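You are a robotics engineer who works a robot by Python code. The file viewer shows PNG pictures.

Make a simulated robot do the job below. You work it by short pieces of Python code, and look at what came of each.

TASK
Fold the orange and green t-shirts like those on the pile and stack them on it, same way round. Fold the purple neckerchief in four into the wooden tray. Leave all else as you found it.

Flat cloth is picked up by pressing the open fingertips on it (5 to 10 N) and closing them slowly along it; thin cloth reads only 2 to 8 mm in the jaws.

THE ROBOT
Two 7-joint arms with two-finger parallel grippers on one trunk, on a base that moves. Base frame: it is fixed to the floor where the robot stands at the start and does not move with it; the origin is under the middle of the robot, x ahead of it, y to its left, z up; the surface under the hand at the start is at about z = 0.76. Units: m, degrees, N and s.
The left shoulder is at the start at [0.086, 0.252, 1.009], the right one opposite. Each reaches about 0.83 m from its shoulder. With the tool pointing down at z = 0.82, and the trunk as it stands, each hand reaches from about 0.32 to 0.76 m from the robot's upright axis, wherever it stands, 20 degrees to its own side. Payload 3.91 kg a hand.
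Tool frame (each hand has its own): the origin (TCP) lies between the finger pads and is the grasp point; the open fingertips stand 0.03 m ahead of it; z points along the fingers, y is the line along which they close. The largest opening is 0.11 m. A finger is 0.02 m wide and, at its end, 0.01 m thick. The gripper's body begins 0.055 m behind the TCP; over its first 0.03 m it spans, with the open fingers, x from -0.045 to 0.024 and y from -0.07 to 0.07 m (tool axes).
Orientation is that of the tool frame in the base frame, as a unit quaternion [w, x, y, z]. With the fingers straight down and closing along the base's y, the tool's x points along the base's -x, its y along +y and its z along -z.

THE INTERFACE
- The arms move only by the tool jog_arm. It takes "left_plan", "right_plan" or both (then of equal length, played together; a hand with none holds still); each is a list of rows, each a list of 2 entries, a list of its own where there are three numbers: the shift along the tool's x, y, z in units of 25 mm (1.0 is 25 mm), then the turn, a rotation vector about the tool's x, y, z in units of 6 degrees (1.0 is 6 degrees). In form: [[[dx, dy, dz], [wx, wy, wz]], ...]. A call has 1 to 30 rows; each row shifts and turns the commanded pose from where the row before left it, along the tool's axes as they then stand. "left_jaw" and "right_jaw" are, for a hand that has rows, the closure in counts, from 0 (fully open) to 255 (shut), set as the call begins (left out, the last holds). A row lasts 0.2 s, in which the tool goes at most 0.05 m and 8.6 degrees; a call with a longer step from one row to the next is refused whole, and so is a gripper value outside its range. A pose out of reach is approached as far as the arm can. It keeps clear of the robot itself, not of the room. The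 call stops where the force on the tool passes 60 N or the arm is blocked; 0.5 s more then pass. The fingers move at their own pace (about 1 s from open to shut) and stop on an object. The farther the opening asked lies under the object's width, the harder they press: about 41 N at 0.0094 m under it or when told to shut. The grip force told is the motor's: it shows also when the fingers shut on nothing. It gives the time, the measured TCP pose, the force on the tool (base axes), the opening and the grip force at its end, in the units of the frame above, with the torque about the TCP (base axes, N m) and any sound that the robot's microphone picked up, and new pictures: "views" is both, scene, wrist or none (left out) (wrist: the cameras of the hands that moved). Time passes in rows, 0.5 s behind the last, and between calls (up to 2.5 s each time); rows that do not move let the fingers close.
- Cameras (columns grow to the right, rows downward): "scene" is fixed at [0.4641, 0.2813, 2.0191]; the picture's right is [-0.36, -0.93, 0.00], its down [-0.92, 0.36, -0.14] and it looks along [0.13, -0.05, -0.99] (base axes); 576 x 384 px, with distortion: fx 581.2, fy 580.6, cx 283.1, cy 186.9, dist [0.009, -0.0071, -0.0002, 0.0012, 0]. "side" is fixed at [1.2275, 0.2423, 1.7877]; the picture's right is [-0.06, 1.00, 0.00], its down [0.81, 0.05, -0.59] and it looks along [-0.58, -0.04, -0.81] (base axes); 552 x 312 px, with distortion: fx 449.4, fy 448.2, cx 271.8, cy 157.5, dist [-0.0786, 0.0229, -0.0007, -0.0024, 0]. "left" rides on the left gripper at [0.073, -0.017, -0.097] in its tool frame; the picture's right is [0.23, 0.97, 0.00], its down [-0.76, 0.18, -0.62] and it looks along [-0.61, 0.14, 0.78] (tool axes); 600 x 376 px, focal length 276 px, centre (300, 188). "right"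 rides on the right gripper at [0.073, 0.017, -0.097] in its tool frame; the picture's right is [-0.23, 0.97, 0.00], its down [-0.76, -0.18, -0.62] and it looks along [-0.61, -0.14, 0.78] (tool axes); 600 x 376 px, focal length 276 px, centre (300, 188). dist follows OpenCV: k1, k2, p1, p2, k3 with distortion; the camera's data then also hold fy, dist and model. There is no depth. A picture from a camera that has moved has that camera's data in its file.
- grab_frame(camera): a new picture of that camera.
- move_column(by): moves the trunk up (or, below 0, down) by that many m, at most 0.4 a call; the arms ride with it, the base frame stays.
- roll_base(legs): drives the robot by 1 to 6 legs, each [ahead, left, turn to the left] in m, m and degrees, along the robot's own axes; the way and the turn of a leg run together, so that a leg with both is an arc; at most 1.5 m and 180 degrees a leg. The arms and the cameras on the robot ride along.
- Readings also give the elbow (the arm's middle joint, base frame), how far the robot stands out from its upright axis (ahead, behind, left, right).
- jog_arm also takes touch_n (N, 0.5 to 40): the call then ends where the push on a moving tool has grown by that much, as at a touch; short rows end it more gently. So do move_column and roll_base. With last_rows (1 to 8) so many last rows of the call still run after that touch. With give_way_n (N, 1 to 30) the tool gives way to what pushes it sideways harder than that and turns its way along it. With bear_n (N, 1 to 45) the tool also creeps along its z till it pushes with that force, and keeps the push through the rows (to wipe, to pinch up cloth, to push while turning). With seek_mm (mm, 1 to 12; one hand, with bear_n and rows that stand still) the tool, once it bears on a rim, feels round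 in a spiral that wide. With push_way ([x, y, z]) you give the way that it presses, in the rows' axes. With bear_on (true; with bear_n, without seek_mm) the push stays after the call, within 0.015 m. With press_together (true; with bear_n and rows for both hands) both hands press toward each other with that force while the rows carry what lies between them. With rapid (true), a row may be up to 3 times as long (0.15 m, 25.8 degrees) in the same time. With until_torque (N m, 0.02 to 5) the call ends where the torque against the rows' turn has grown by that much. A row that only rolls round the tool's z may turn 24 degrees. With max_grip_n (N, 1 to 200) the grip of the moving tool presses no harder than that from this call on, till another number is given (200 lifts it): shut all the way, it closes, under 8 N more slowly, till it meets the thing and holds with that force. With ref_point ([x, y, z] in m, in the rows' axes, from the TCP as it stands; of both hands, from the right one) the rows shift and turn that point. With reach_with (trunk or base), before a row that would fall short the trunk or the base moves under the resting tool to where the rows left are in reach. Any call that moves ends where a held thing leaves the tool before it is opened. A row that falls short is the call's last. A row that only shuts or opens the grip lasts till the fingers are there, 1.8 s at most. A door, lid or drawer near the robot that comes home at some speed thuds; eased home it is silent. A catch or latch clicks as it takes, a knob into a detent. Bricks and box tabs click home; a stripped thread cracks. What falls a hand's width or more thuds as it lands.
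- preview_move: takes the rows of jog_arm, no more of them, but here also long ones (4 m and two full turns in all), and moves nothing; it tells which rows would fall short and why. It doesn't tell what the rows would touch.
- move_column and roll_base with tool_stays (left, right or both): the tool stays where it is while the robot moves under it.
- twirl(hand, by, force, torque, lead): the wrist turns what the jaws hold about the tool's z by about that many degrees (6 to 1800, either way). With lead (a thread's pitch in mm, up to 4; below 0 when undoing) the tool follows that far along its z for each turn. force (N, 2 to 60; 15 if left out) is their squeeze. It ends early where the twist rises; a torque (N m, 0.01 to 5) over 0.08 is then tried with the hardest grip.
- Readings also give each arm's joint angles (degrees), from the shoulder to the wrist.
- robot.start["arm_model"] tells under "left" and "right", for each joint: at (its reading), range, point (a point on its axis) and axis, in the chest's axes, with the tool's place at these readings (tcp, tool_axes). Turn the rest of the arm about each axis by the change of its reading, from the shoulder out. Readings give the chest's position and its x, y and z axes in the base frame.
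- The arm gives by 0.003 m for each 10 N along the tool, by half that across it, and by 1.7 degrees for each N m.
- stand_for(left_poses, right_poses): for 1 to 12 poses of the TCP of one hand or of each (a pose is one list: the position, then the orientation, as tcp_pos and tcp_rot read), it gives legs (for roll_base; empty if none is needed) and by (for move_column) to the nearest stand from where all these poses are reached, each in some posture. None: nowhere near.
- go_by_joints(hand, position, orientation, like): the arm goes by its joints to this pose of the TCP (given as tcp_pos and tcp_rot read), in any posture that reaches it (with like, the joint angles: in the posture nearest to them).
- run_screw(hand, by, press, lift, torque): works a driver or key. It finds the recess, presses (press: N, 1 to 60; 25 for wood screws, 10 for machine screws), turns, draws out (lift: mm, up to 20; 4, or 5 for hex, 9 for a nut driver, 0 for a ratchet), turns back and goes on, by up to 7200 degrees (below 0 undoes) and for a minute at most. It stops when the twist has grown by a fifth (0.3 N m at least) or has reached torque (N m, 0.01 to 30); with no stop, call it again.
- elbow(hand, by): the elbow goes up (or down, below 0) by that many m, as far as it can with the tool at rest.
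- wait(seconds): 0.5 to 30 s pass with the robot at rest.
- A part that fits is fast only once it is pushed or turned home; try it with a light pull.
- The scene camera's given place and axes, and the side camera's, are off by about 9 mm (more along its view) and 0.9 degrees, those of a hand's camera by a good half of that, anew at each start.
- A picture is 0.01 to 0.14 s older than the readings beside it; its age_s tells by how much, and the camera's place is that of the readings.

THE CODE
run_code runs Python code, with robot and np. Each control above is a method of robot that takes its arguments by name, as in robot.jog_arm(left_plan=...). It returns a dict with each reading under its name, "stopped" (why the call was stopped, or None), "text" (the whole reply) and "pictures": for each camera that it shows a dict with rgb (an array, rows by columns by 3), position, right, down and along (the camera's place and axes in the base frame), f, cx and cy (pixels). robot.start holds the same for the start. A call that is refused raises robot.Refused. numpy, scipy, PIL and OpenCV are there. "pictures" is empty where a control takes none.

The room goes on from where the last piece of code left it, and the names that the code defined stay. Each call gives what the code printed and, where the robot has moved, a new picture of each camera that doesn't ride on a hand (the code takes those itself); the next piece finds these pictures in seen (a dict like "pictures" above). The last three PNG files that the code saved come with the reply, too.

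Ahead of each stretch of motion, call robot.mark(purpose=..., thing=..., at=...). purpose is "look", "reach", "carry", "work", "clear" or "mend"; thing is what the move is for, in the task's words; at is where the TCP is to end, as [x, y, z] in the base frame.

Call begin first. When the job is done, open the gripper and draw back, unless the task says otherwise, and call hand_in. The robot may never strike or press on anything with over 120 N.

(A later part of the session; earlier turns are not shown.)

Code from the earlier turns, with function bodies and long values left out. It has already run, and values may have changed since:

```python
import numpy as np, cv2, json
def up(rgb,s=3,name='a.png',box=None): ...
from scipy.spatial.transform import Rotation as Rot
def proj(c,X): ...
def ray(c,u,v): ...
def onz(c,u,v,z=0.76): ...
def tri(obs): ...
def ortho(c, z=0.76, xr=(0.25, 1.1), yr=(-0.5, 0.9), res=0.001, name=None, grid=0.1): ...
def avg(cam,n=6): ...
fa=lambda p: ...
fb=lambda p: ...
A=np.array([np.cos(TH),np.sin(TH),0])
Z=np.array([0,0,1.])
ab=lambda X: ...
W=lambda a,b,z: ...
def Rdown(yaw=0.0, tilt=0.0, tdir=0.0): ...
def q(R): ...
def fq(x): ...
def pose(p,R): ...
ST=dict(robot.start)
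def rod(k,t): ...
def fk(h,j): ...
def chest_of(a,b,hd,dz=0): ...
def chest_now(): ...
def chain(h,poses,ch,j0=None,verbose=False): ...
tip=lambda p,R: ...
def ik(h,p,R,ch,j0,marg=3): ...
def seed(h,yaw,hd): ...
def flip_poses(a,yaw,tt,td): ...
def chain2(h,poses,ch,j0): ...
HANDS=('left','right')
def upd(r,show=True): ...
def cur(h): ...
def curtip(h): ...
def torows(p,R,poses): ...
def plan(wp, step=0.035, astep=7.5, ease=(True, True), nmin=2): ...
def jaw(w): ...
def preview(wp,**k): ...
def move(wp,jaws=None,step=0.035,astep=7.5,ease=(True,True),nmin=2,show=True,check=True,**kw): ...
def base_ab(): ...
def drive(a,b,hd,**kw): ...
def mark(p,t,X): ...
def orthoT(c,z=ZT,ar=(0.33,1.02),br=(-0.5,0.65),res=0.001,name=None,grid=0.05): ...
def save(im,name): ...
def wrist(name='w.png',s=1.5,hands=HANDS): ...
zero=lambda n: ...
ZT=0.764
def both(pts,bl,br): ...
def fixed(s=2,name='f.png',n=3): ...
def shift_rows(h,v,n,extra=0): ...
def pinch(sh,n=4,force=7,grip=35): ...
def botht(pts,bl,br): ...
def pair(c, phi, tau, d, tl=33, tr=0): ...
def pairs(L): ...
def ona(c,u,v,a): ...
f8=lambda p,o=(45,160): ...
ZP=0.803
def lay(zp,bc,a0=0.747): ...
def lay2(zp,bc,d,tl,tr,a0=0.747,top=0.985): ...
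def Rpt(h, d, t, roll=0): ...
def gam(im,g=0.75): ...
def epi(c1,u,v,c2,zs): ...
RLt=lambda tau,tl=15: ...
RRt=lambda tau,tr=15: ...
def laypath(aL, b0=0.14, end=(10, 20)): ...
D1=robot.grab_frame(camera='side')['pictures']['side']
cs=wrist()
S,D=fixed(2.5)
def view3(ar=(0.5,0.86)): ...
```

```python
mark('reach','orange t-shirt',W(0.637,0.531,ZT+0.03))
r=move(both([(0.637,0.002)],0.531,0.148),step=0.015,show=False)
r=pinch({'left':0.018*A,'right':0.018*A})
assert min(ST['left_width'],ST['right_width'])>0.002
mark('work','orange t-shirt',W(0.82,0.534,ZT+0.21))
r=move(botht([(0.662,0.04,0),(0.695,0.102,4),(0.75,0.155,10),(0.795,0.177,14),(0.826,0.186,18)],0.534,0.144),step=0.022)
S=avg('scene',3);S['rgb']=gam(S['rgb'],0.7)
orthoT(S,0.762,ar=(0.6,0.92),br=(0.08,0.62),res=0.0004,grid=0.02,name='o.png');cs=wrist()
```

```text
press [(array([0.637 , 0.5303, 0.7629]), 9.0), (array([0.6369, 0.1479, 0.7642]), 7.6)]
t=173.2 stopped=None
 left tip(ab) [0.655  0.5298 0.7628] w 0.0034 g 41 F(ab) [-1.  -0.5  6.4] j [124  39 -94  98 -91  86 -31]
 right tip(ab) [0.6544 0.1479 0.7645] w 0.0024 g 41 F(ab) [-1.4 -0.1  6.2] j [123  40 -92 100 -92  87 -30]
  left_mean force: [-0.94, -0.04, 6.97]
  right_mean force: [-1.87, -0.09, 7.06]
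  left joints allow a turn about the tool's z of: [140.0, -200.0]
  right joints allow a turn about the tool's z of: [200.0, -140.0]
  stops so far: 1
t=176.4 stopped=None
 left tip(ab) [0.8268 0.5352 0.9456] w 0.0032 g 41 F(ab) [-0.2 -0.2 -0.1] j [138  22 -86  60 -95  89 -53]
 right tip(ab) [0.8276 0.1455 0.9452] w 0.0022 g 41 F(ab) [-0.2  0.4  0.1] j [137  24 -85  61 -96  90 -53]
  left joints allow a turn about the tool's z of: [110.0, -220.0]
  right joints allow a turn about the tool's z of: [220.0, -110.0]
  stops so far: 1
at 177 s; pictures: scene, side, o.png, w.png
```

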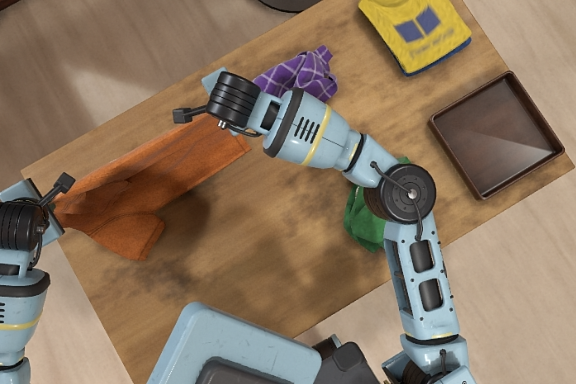

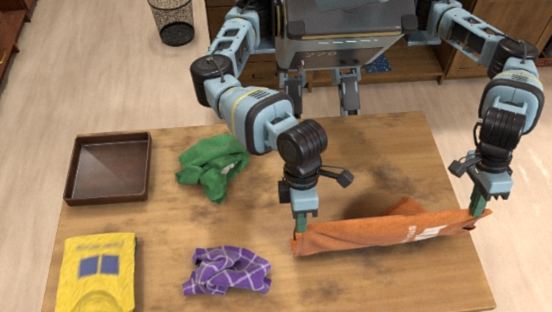

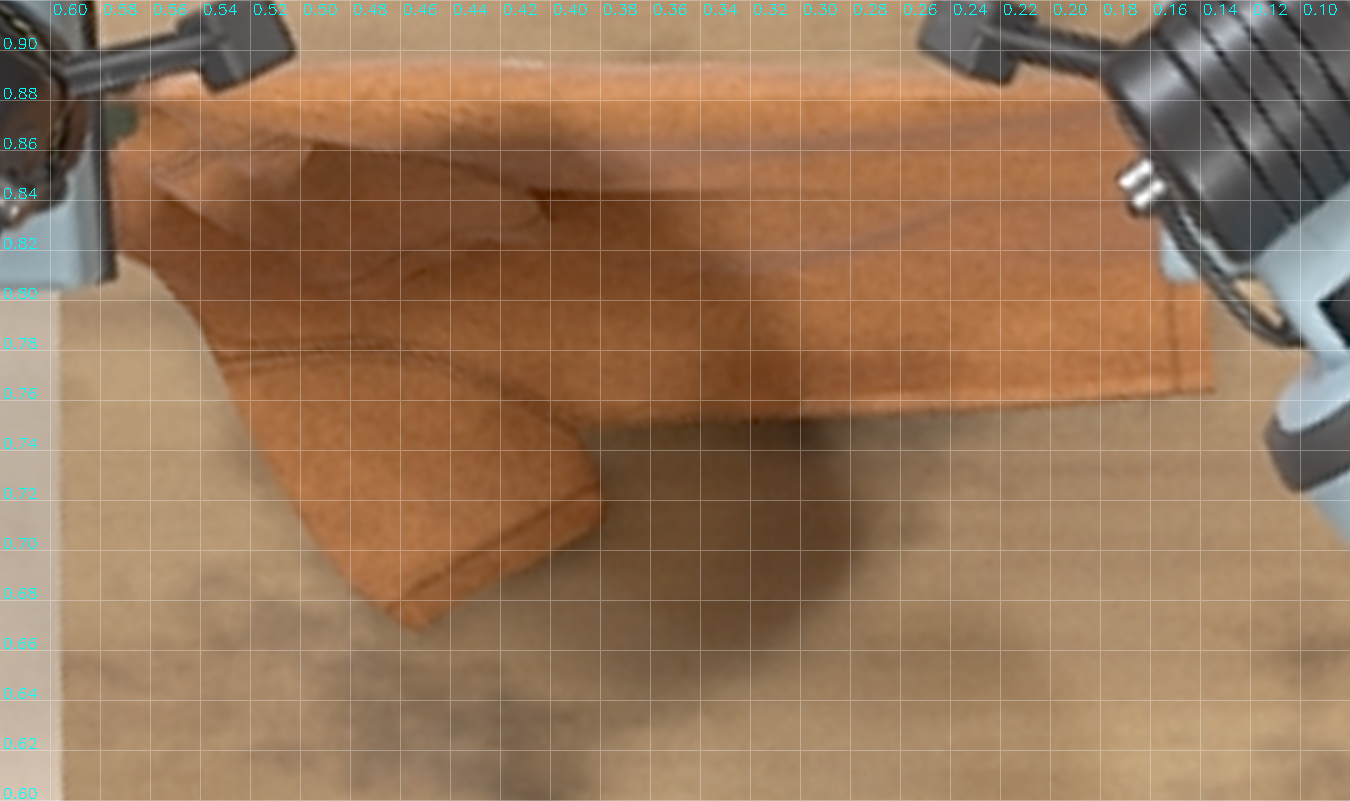

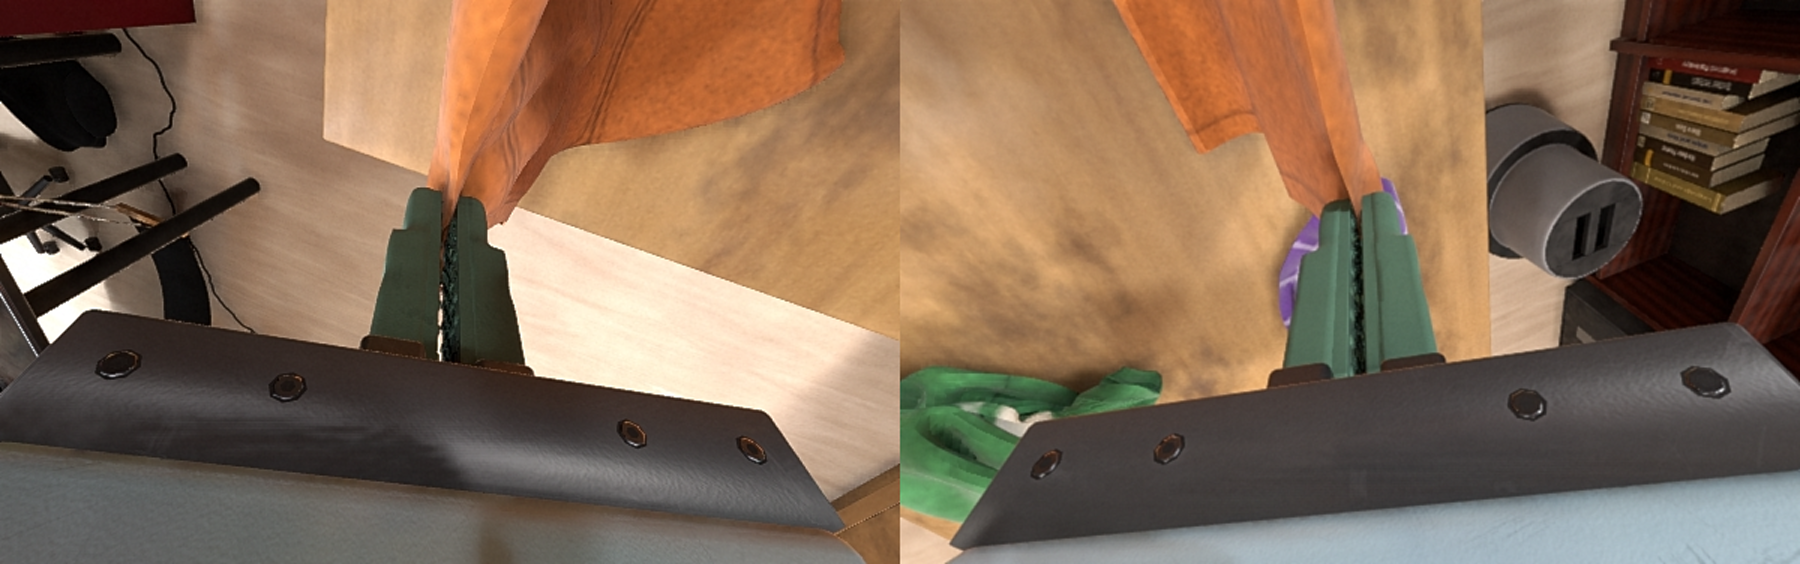

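```python
pts=[(0.79,0.168,16),(0.748,0.115,15),(0.708,0.062,15),(0.68,0.03,15),(0.653,0.011,15)]
wp=botht(pts,0.5345,0.1435)
wp['right']=[(p+A*d,R) for (p,R),d in zip(wp['right'],(0.005,0.012,0.018,0.018,0.018))]
mark('work','orange t-shirt',W(0.65,0.534,ZT+0.04))
r=move(wp,step=0.02)
cs=wrist();S,D=fixed(2.5)
save(np.vstack([orthoT(S,0.768,ar=(0.58,0.88),br=(0.08,0.62),res=0.0005,grid=0.02),orthoT(D,0.768,ar=(0.58,0.88),br=(0.08,0.62),res=0.0005,grid=0.02)]),'o.png');cs=wrist()
```

```text
t=180.1 stopped=None
 left tip(ab) [0.6532 0.5339 0.7747] w 0.0032 g 41 F(ab) [ 0.1 -0.1  0.6] j [ 125   45  -94  112 -105   80  -21]
 right tip(ab) [0.6712 0.1417 0.7749] w 0.0022 g 40 F(ab) [-0.1  0.5  0.3] j [ 123   45  -92  109 -106   81  -24]
  left joints allow a turn about the tool's z of: [150.0, -200.0]
  right joints allow a turn about the tool's z of: [200.0, -150.0]
  stops so far: 1
at 180 s; pictures: scene, side, fd.png, o.png, w.png
```

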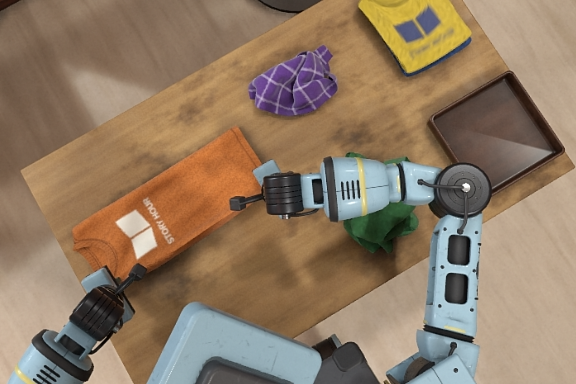

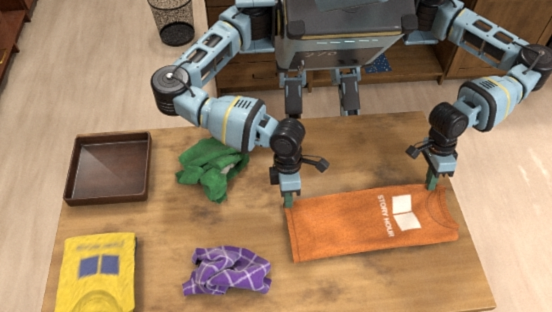

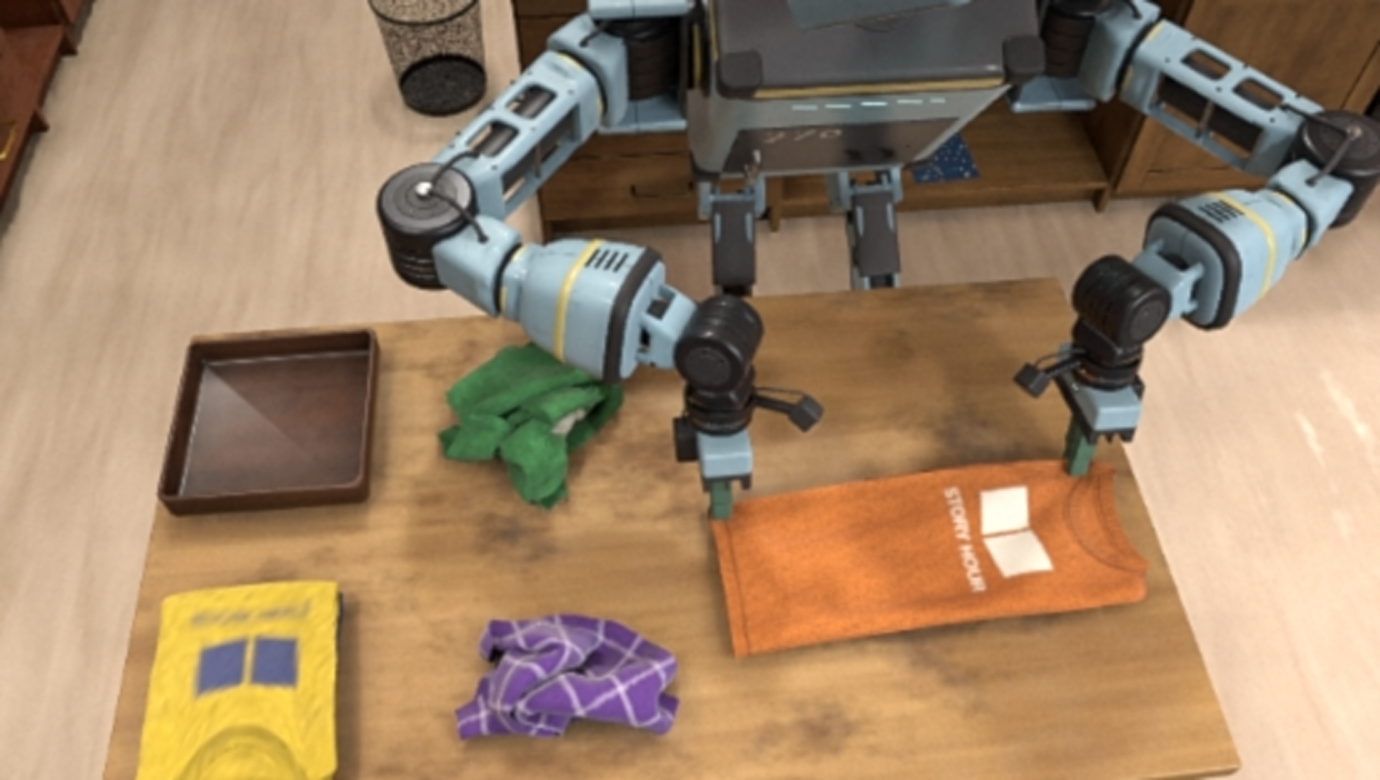

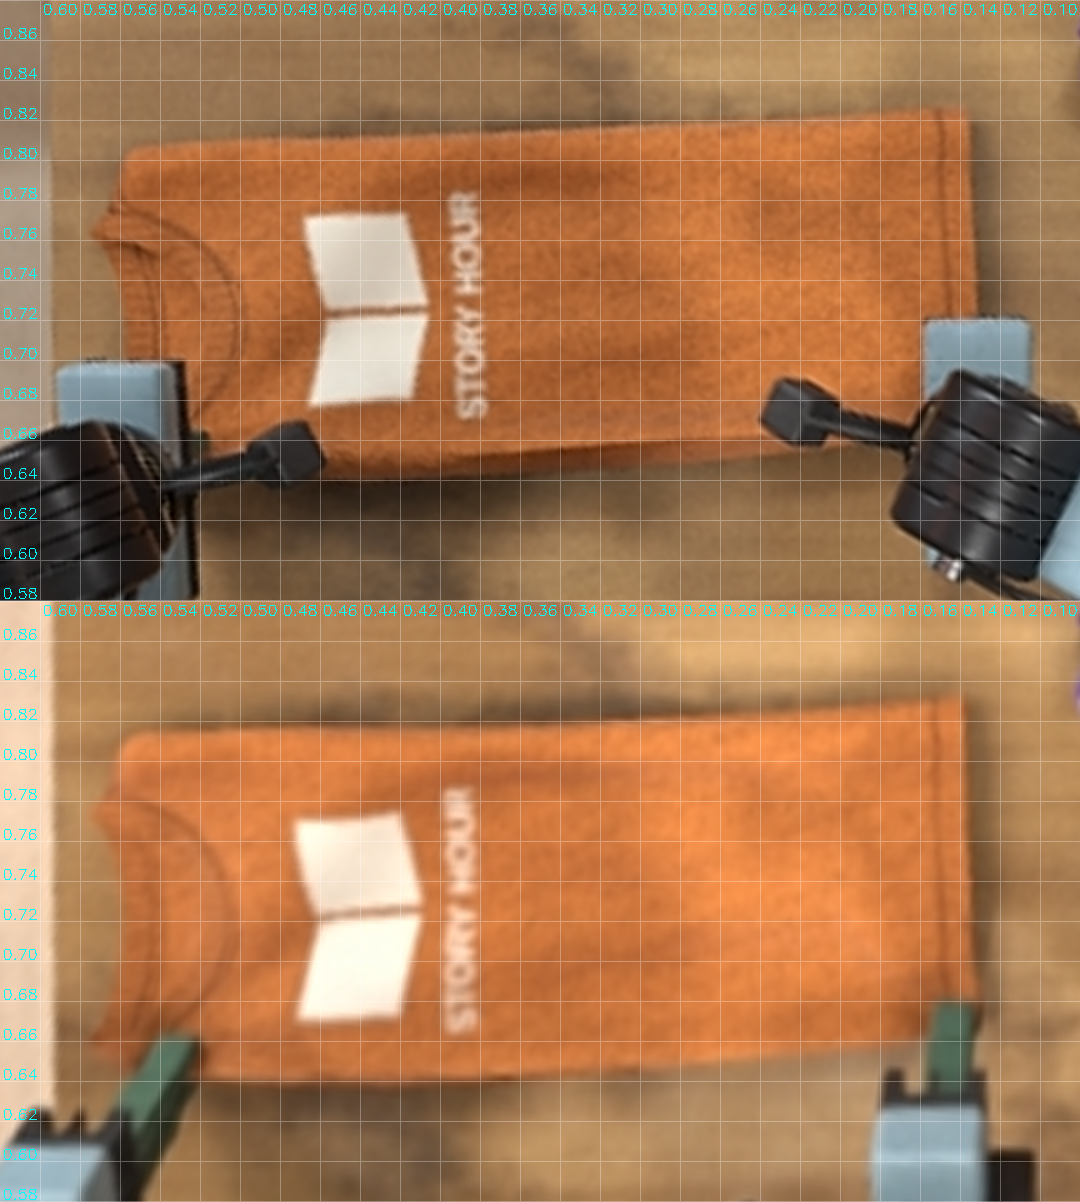

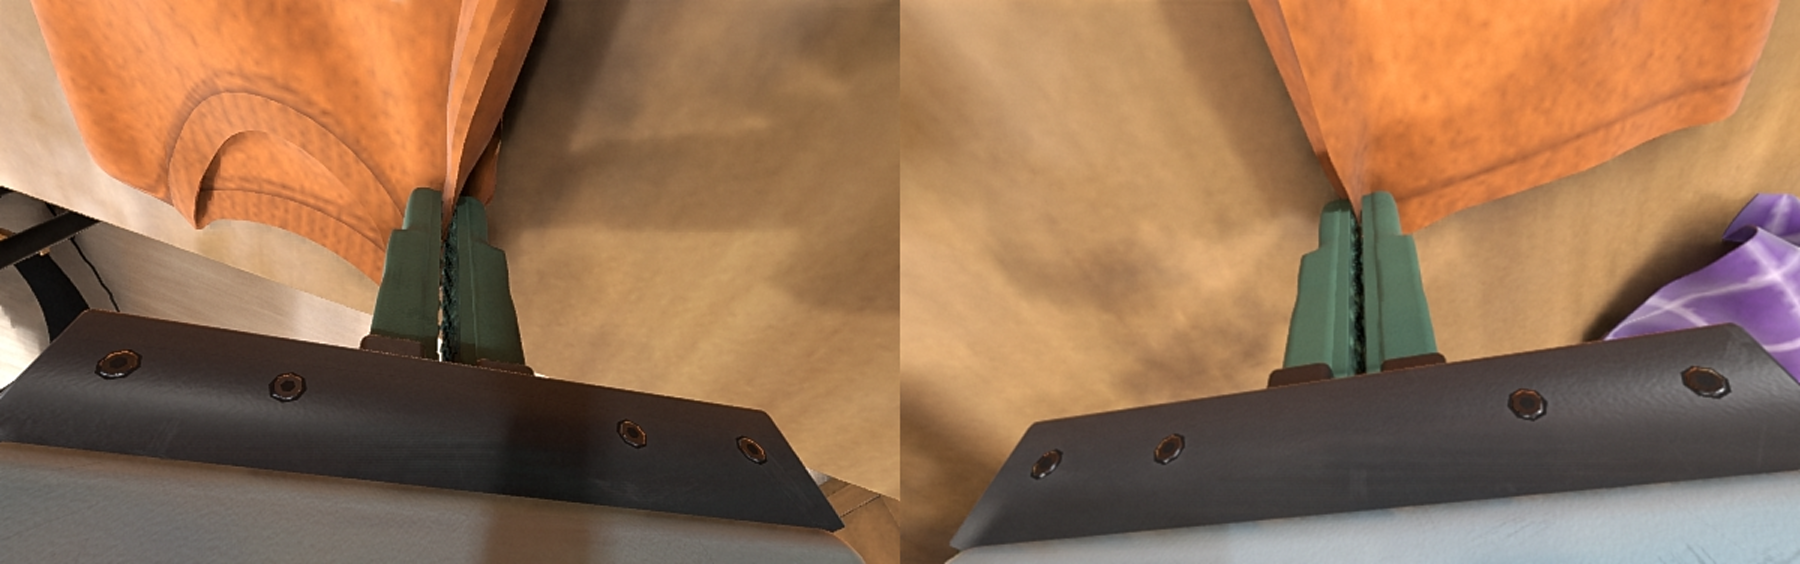

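```python
mark('clear','orange t-shirt',W(0.63,0.53,ZT+0.08))
wp=botht([(0.636,0.014,15)],0.534,0.143);wp['right']=[(p+A*0.018,R) for p,R in wp['right']]
r=move(wp,jaws={'left':0.05,'right':0.05},nmin=3,show=False)
def pair2(c,phi,tau,d,tl=45,tr=0,dz=0.004):
    G=Rot.from_euler('z',phi,degrees=True)*Rot.from_rotvec(A*np.radians(tau))
    return (W(*c)+G.apply(-d/2*A+dz*Z),G*Rdown(180,tl,0)),(W(*c)+G.apply(d/2*A),G*Rdown(-180,tr,180))
def pairs2(L):
    x=[pair2(*l) for l in L];return {'left':[v[0] for v in x],'right':[v[1] for v in x]}
def midreach(c,phi,d,tl=45,tr=0,h=0.04):
    (pl,Rl),(pr,Rr)=pair2((c[0],c[1],ZT+h),phi,0,d,tl,tr)
    l0,r0=ab(curtip('left')),ab(curtip('right'))
    return {'left':[(W(l0[0]-0.005,l0[1],ZT+0.055),cur('left')[1]),(W(0.655,0.44,ZT+.08),Rdown(145,36,0)),(pl,Rl)],
      'right':[(W(r0[0]-0.005,r0[1],ZT+0.055),cur('right')[1]),(W(0.74,0.24,ZT+.08),Rdown(-145,5,0)),(pr,Rr)]}
preview(midreach((0.736,0.354),2.7,0.062))
preview(midreach((0.736,0.354),2.7,0.062,48,-4))
```

```text
rows 16 every row is in reach
rows 16 every row is in reach
at 181 s; pictures: scene, side
```

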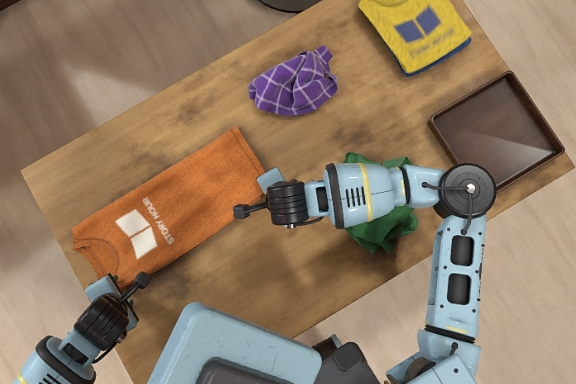

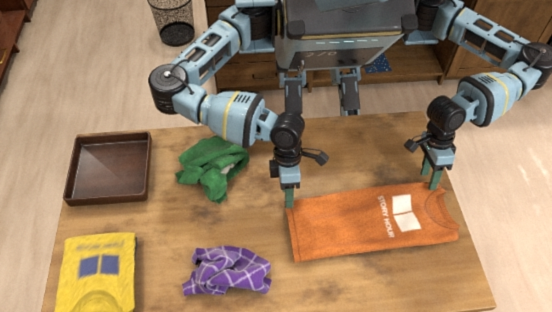

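```python
def prevlong(wp):
    print(robot.preview_move(**{h+'_plan':torows(*cur(h),[tip(p,R) for p,R in w]) for h,w in wp.items()})['text'])
def cat(*ws): return {h:sum([w[h] for w in ws],[]) for h in ws[0]}
ba,bb,_=base_ab();oa,ob=ba-0.171,bb+0.215
seq=cat(midreach((0.736,0.354),2.9,0.062),pairs2([((0.736,0.354,ZT),2.9,0,0.062),((0.73,0.352,ZT+0.19),-3,15,0.064),((0.73,0.34,ZT+0.27),-45,22,0.064),((0.72,0.32,ZT+0.29),-90,28,0.064),
   ((0.975+oa,-0.322+ob,ZP+0.22),-89,52,0.064),((0.85+oa,-0.322+ob,ZP+0.1),-89,38,0.064),((0.747+oa,-0.322+ob,ZP+0.02),-89,28,0.064)]))
prevlong(seq)
for h in HANDS: chain(h,[tip(p,R) for p,R in seq[h]],chest_now(),verbose=True)
```

```text
every row is in reach
left [0.623 0.534 0.848] [ 129.   46.  -92.  118. -101.   85.  -18.] 0.0 26 elbow [0.45 0.81 1.03]
left [0.637 0.44  0.868] [ 126.   32.  -89.  122. -125.   90.   54.] 0.0001 22 elbow [0.49 0.75 1.02]
left [0.684 0.351 0.829] [ 116.   15.  -89.  106. -144.   93.   91.] 0.0 20 elbow [0.52 0.65 0.96]
left [0.684 0.351 0.789] [ 113.   15.  -92.  104. -148.   90.   93.] 0.0 16 elbow [0.52 0.65 0.94]
left [0.677 0.348 0.978] [ 133.   10.  -82.  102. -128.  106.   73.] 0.0001 9 elbow [0.52 0.63 1.06]
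left [0.686 0.371 1.057] [ 137.   26.  -73.  107. -115.   80.   27.] 0.0 33 elbow [0.5  0.72 1.08]
left [0.708 0.373 1.076] [130.  30. -65.  91. -83.  66. -39.] 0.0 40 elbow [0.5  0.74 1.05]
left [0.896 0.288 1.039] [128.  -1. -64.  36. -89.  46. -83.] 0.0002 22 elbow [0.53 0.56 1.04]
left [0.776 0.288 0.923] [ 117.   18.  -75.   81. -104.   45.  -43.] 0.0003 41 elbow [0.52 0.67 0.97]
left [0.677 0.288 0.845] [ 110.   25.  -79.  101. -114.   47.  -23.] 0.0 43 elbow [0.5  0.71 0.93]
right [0.641 0.143 0.848] [ 127.   47.  -89.  114. -102.   86.  -21.] 0.0 29 elbow [ 0.45 -0.13  1.02]
right [0.737 0.24  0.874] [128.  20. -86.  74. -93.  93.  20.] 0.0 22 elbow [0.52 0.01 1.03]
right [0.767 0.356 0.834] [125.  -8. -87.  36. -93.  92.  41.] 0.0002 15 elbow [0.52 0.17 1.01]
right [0.767 0.356 0.794] [122.  -8. -88.  35. -94.  89.  40.] 0.0001 15 elbow [0.52 0.17 0.99]
right [0.762 0.343 0.983] [135.   1. -75.  44. -83.  96.  49.] 0.0 19 elbow [0.53 0.11 1.08]
right [0.745 0.309 1.062] [141.  13. -75.  65. -87.  92. 100.] 0.0 23 elbow [0.51 0.04 1.11]
right [0.706 0.288 1.08 ] [148.  17. -81.  83. -96.  97. 155.] 0.0 17 elbow [0.5  0.02 1.14]
right [0.894 0.203 1.041] [ 138.   20.  -87.   63. -119.   65.  139.] 0.0 32 elbow [0.51 0.01 1.09]
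right [0.774 0.203 0.927] [ 133.   32.  -89.   95. -117.   77.  155.] 0.0 17 elbow [ 0.49 -0.06  1.05]
right [0.676 0.203 0.849] [ 127.   38.  -92.  113. -116.   82.  167.] 0.0 5 elbow [ 0.48 -0.09  1.02]
at 181 s; pictures: scene, side
```

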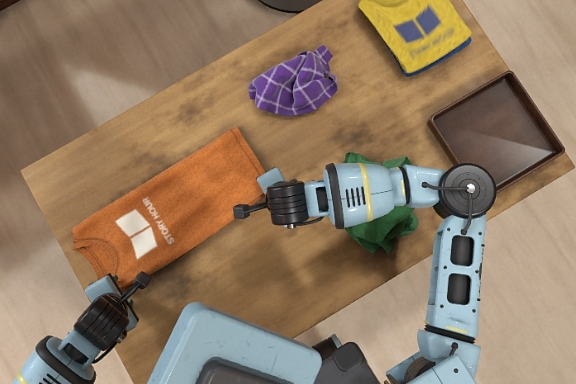

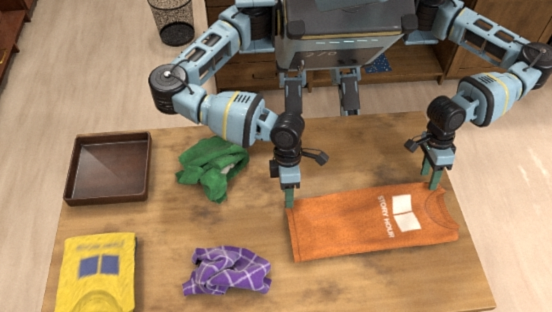

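```python
mark('reach','orange t-shirt',W(0.736,0.354,ZT+0.03))
r=move(midreach((0.732,0.354),2.9,0.072,h=0.04))
cs=wrist();S,D=fixed(2.5)
up(gam(S['rgb']),6,'fs.png',(100,130,260,300))
```

```text
t=184.9 stopped=None
 left tip(ab) [0.6956 0.3519 0.8079] w 0.0495 g 0 F(ab) [-0.2  0.2  0.3] j [ 116   15  -88  107 -144   95   92]
 right tip(ab) [0.7674 0.3564 0.803 ] w 0.0496 g 0 F(ab) [-0.5  0.2  0.4] j [126  -8 -88  35 -92  92  40]
  left joints allow a turn about the tool's z of: [20.0, -100.0]
  right joints allow a turn about the tool's z of: [130.0, -210.0]
  stops so far: 1
at 185 s; pictures: scene, side, w.png, fd.png, fs.png
```

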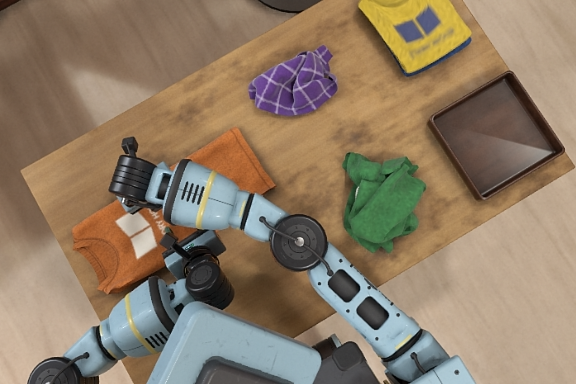

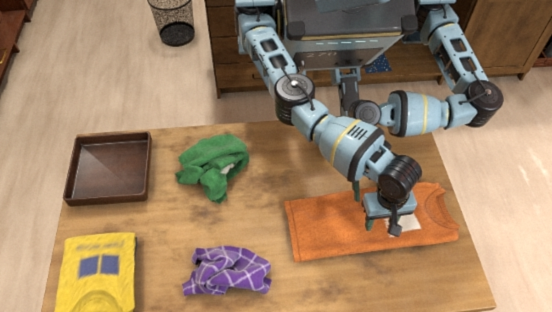

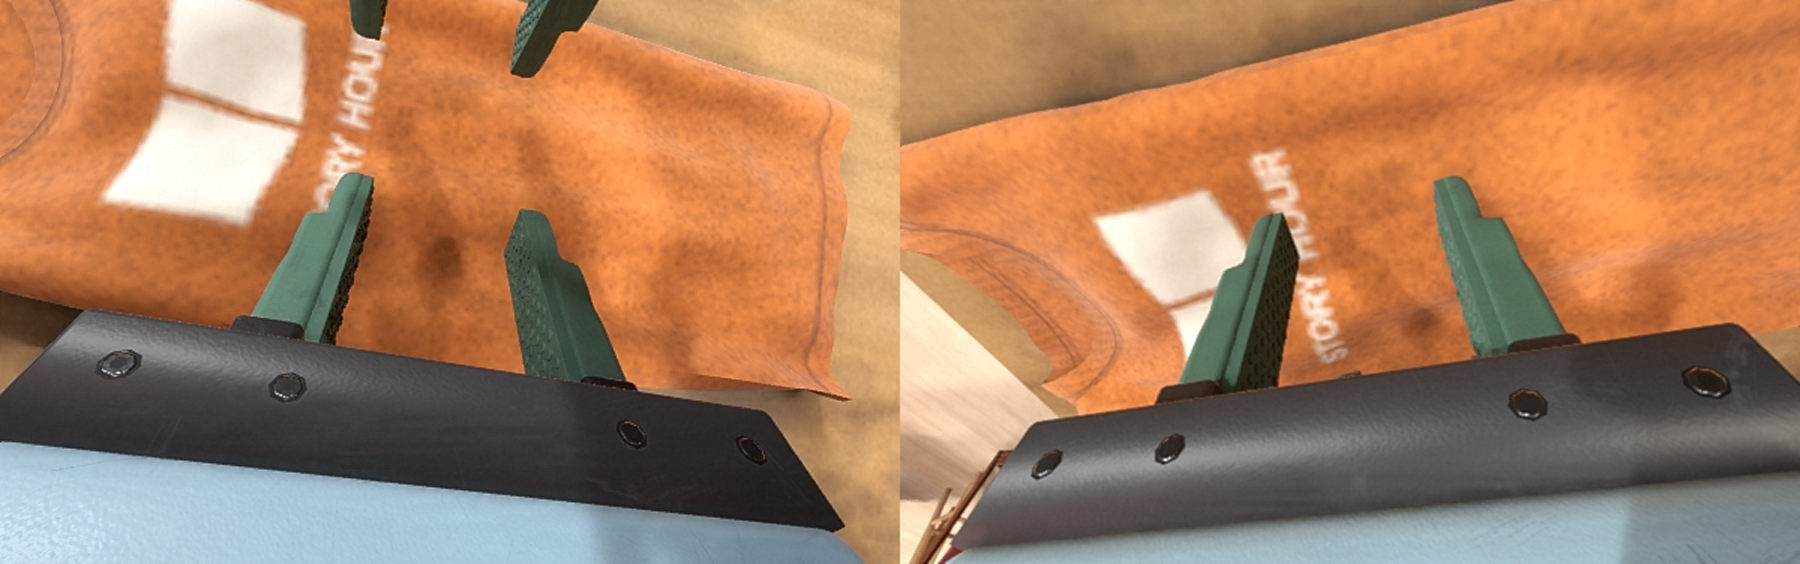

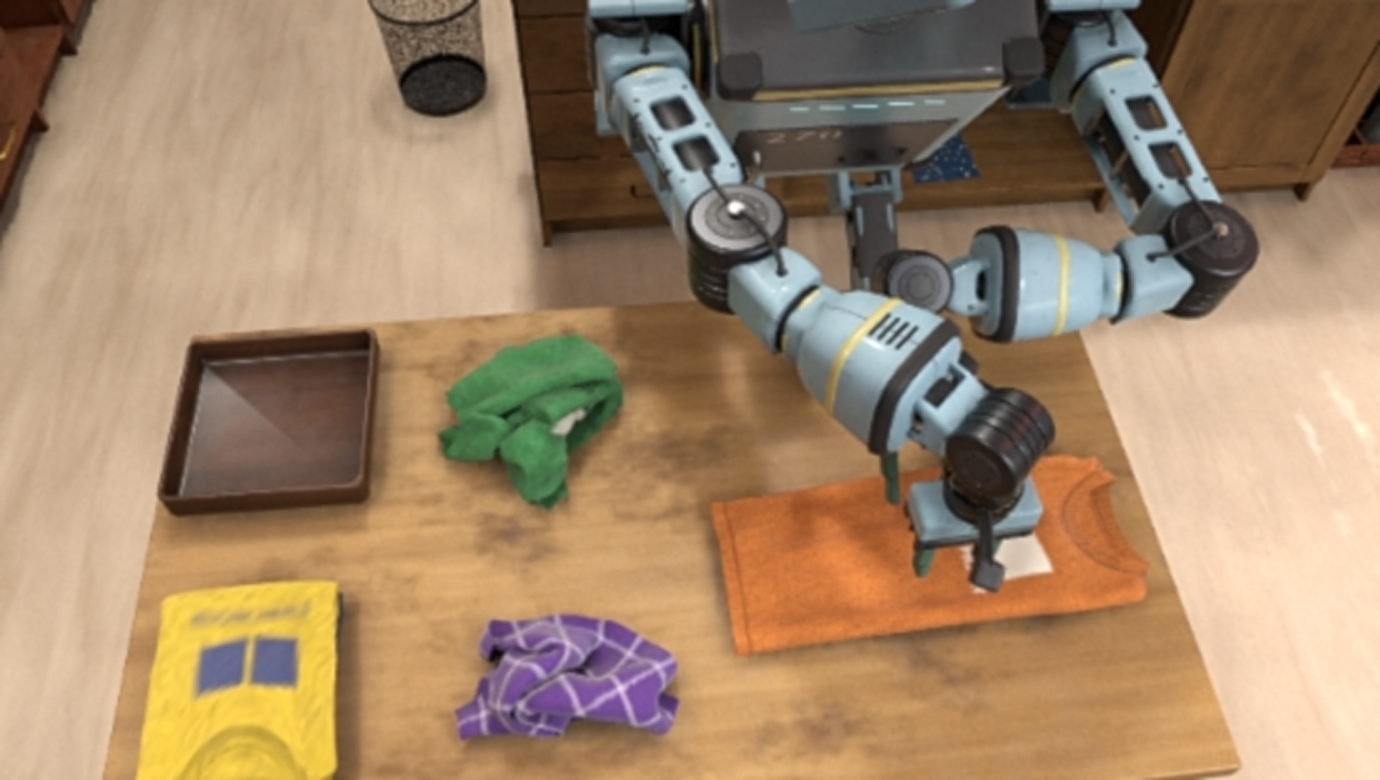

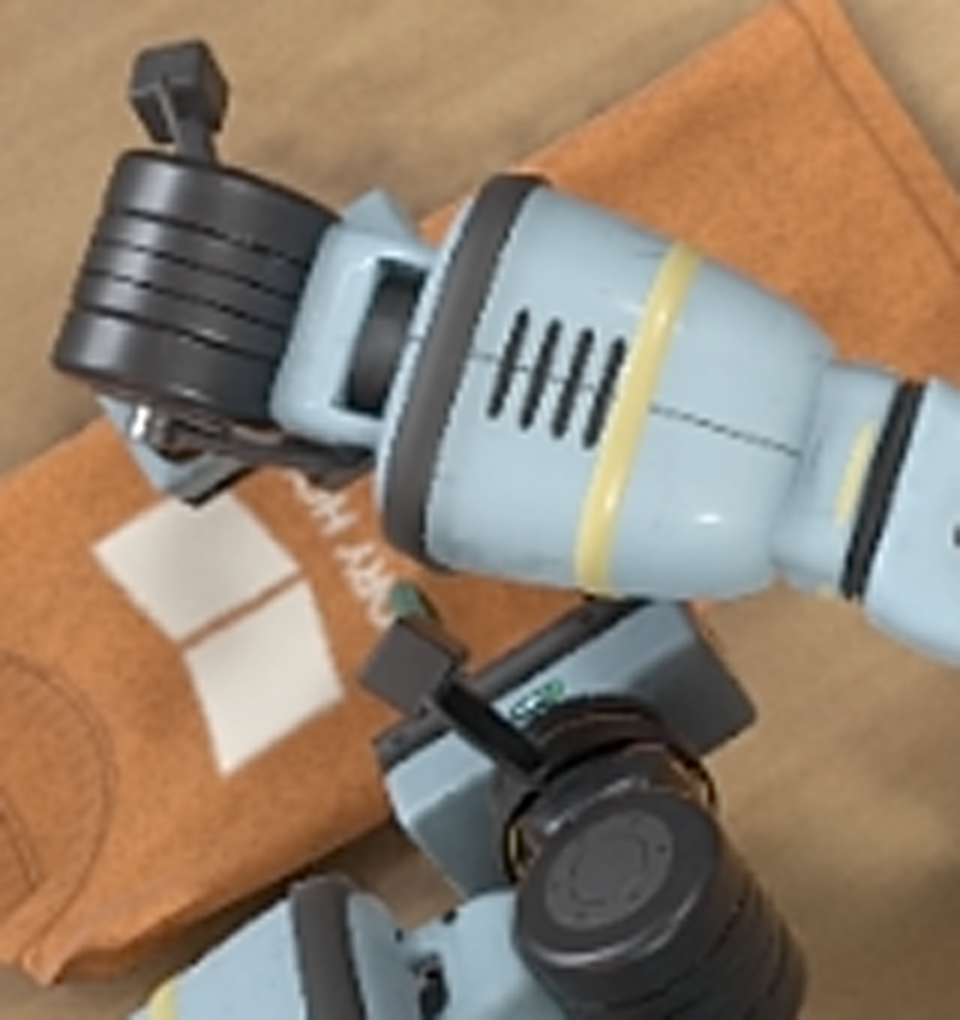

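```python
(pl,Rl),(pr,Rr)=pair2((0.734,0.354,ZT+0.006),2.9,0,0.066,dz=0.005)
r=move({'left':[(pl,Rl)],'right':[(pr,Rr)]},step=0.014,show=False)
r=pinch({'left':0*A,'right':0*A},force=8)
cs=wrist()
```

```text
press [(array([0.7041, 0.3527, 0.7721]), 4.0), (array([0.767 , 0.3559, 0.7666]), 8.5)]
t=189.6 stopped=None
 left tip(ab) [0.708  0.3526 0.7714] w 0.0058 g 34 F(ab) [-2.   0.8  9.9] j [ 113   15  -91  104 -148   90   93]
 right tip(ab) [0.7673 0.3554 0.7671] w 0.0058 g 40 F(ab) [-0.2  0.1  7.4] j [122  -7 -89  36 -93  88  41]
  left_mean force: [-1.78, 0.32, 8.92]
  right_mean force: [0.01, -0.04, 7.92]
  left joints allow a turn about the tool's z of: [20.0, -90.0]
  right joints allow a turn about the tool's z of: [130.0, -210.0]
  stops so far: 1
at 190 s; pictures: scene, side, w.png
```

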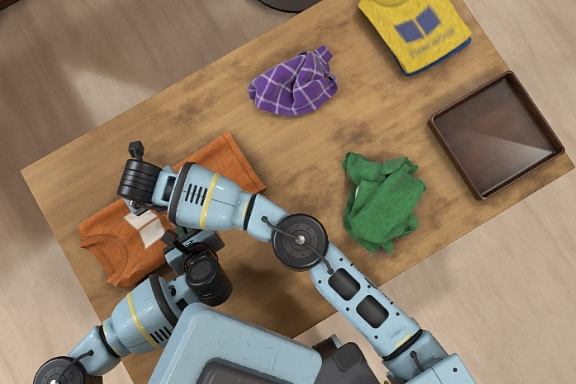

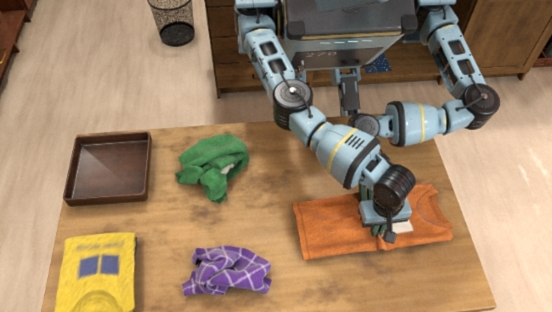

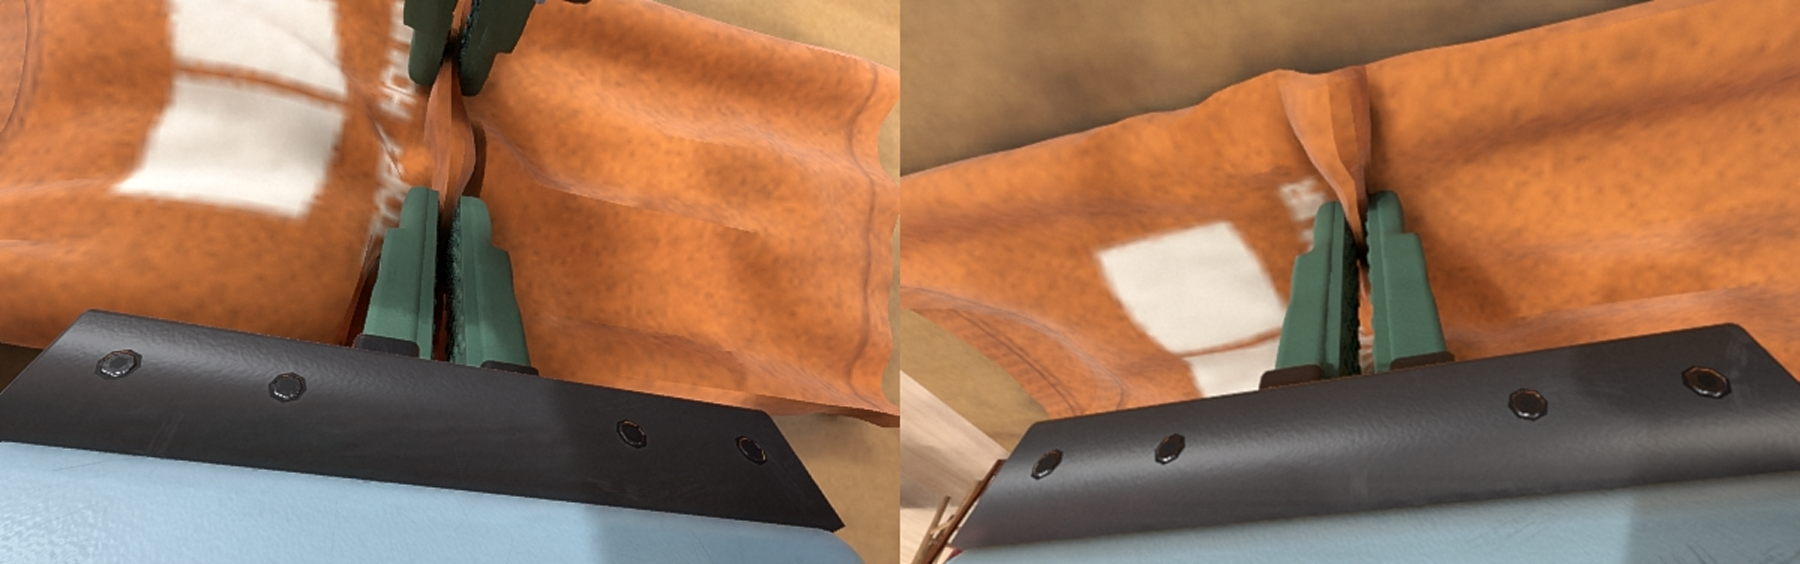

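```python
d1=0.068
mark('carry','orange t-shirt',W(0.72,0.32,ZT+0.32))
r=move(pairs2([((0.734,0.354,ZT+0.05),2.9,2,d1),((0.728,0.35,ZT+0.19),-3,15,d1),((0.73,0.335,ZT+0.27),-45,24,d1),((0.73,0.31,ZT+0.29),-90,32,d1)]),step=0.024,astep=6)
cs=wrist();S,D=fixed(2.5)
up(D['rgb'],6,'fd.png',(290,70,480,240))
```

```text
t=195.1 stopped=None
 left tip(ab) [0.7332 0.3444 1.052 ] w 0.0049 g 32 F(ab) [-0.4  0.3 -0.7] j [131  29 -68  90 -84  62 -41]
 right tip(ab) [0.7323 0.2776 1.0496] w 0.0054 g 39 F(ab) [-0.1  0.4  0.2] j [147  19 -81  86 -99  95 155]
  left joints allow a turn about the tool's z of: [130.0, -210.0]
  right joints allow a turn about the tool's z of: [20.0, -320.0]
  stops so far: 1
at 196 s; pictures: scene, side, w.png, fs.png, fd.png
```

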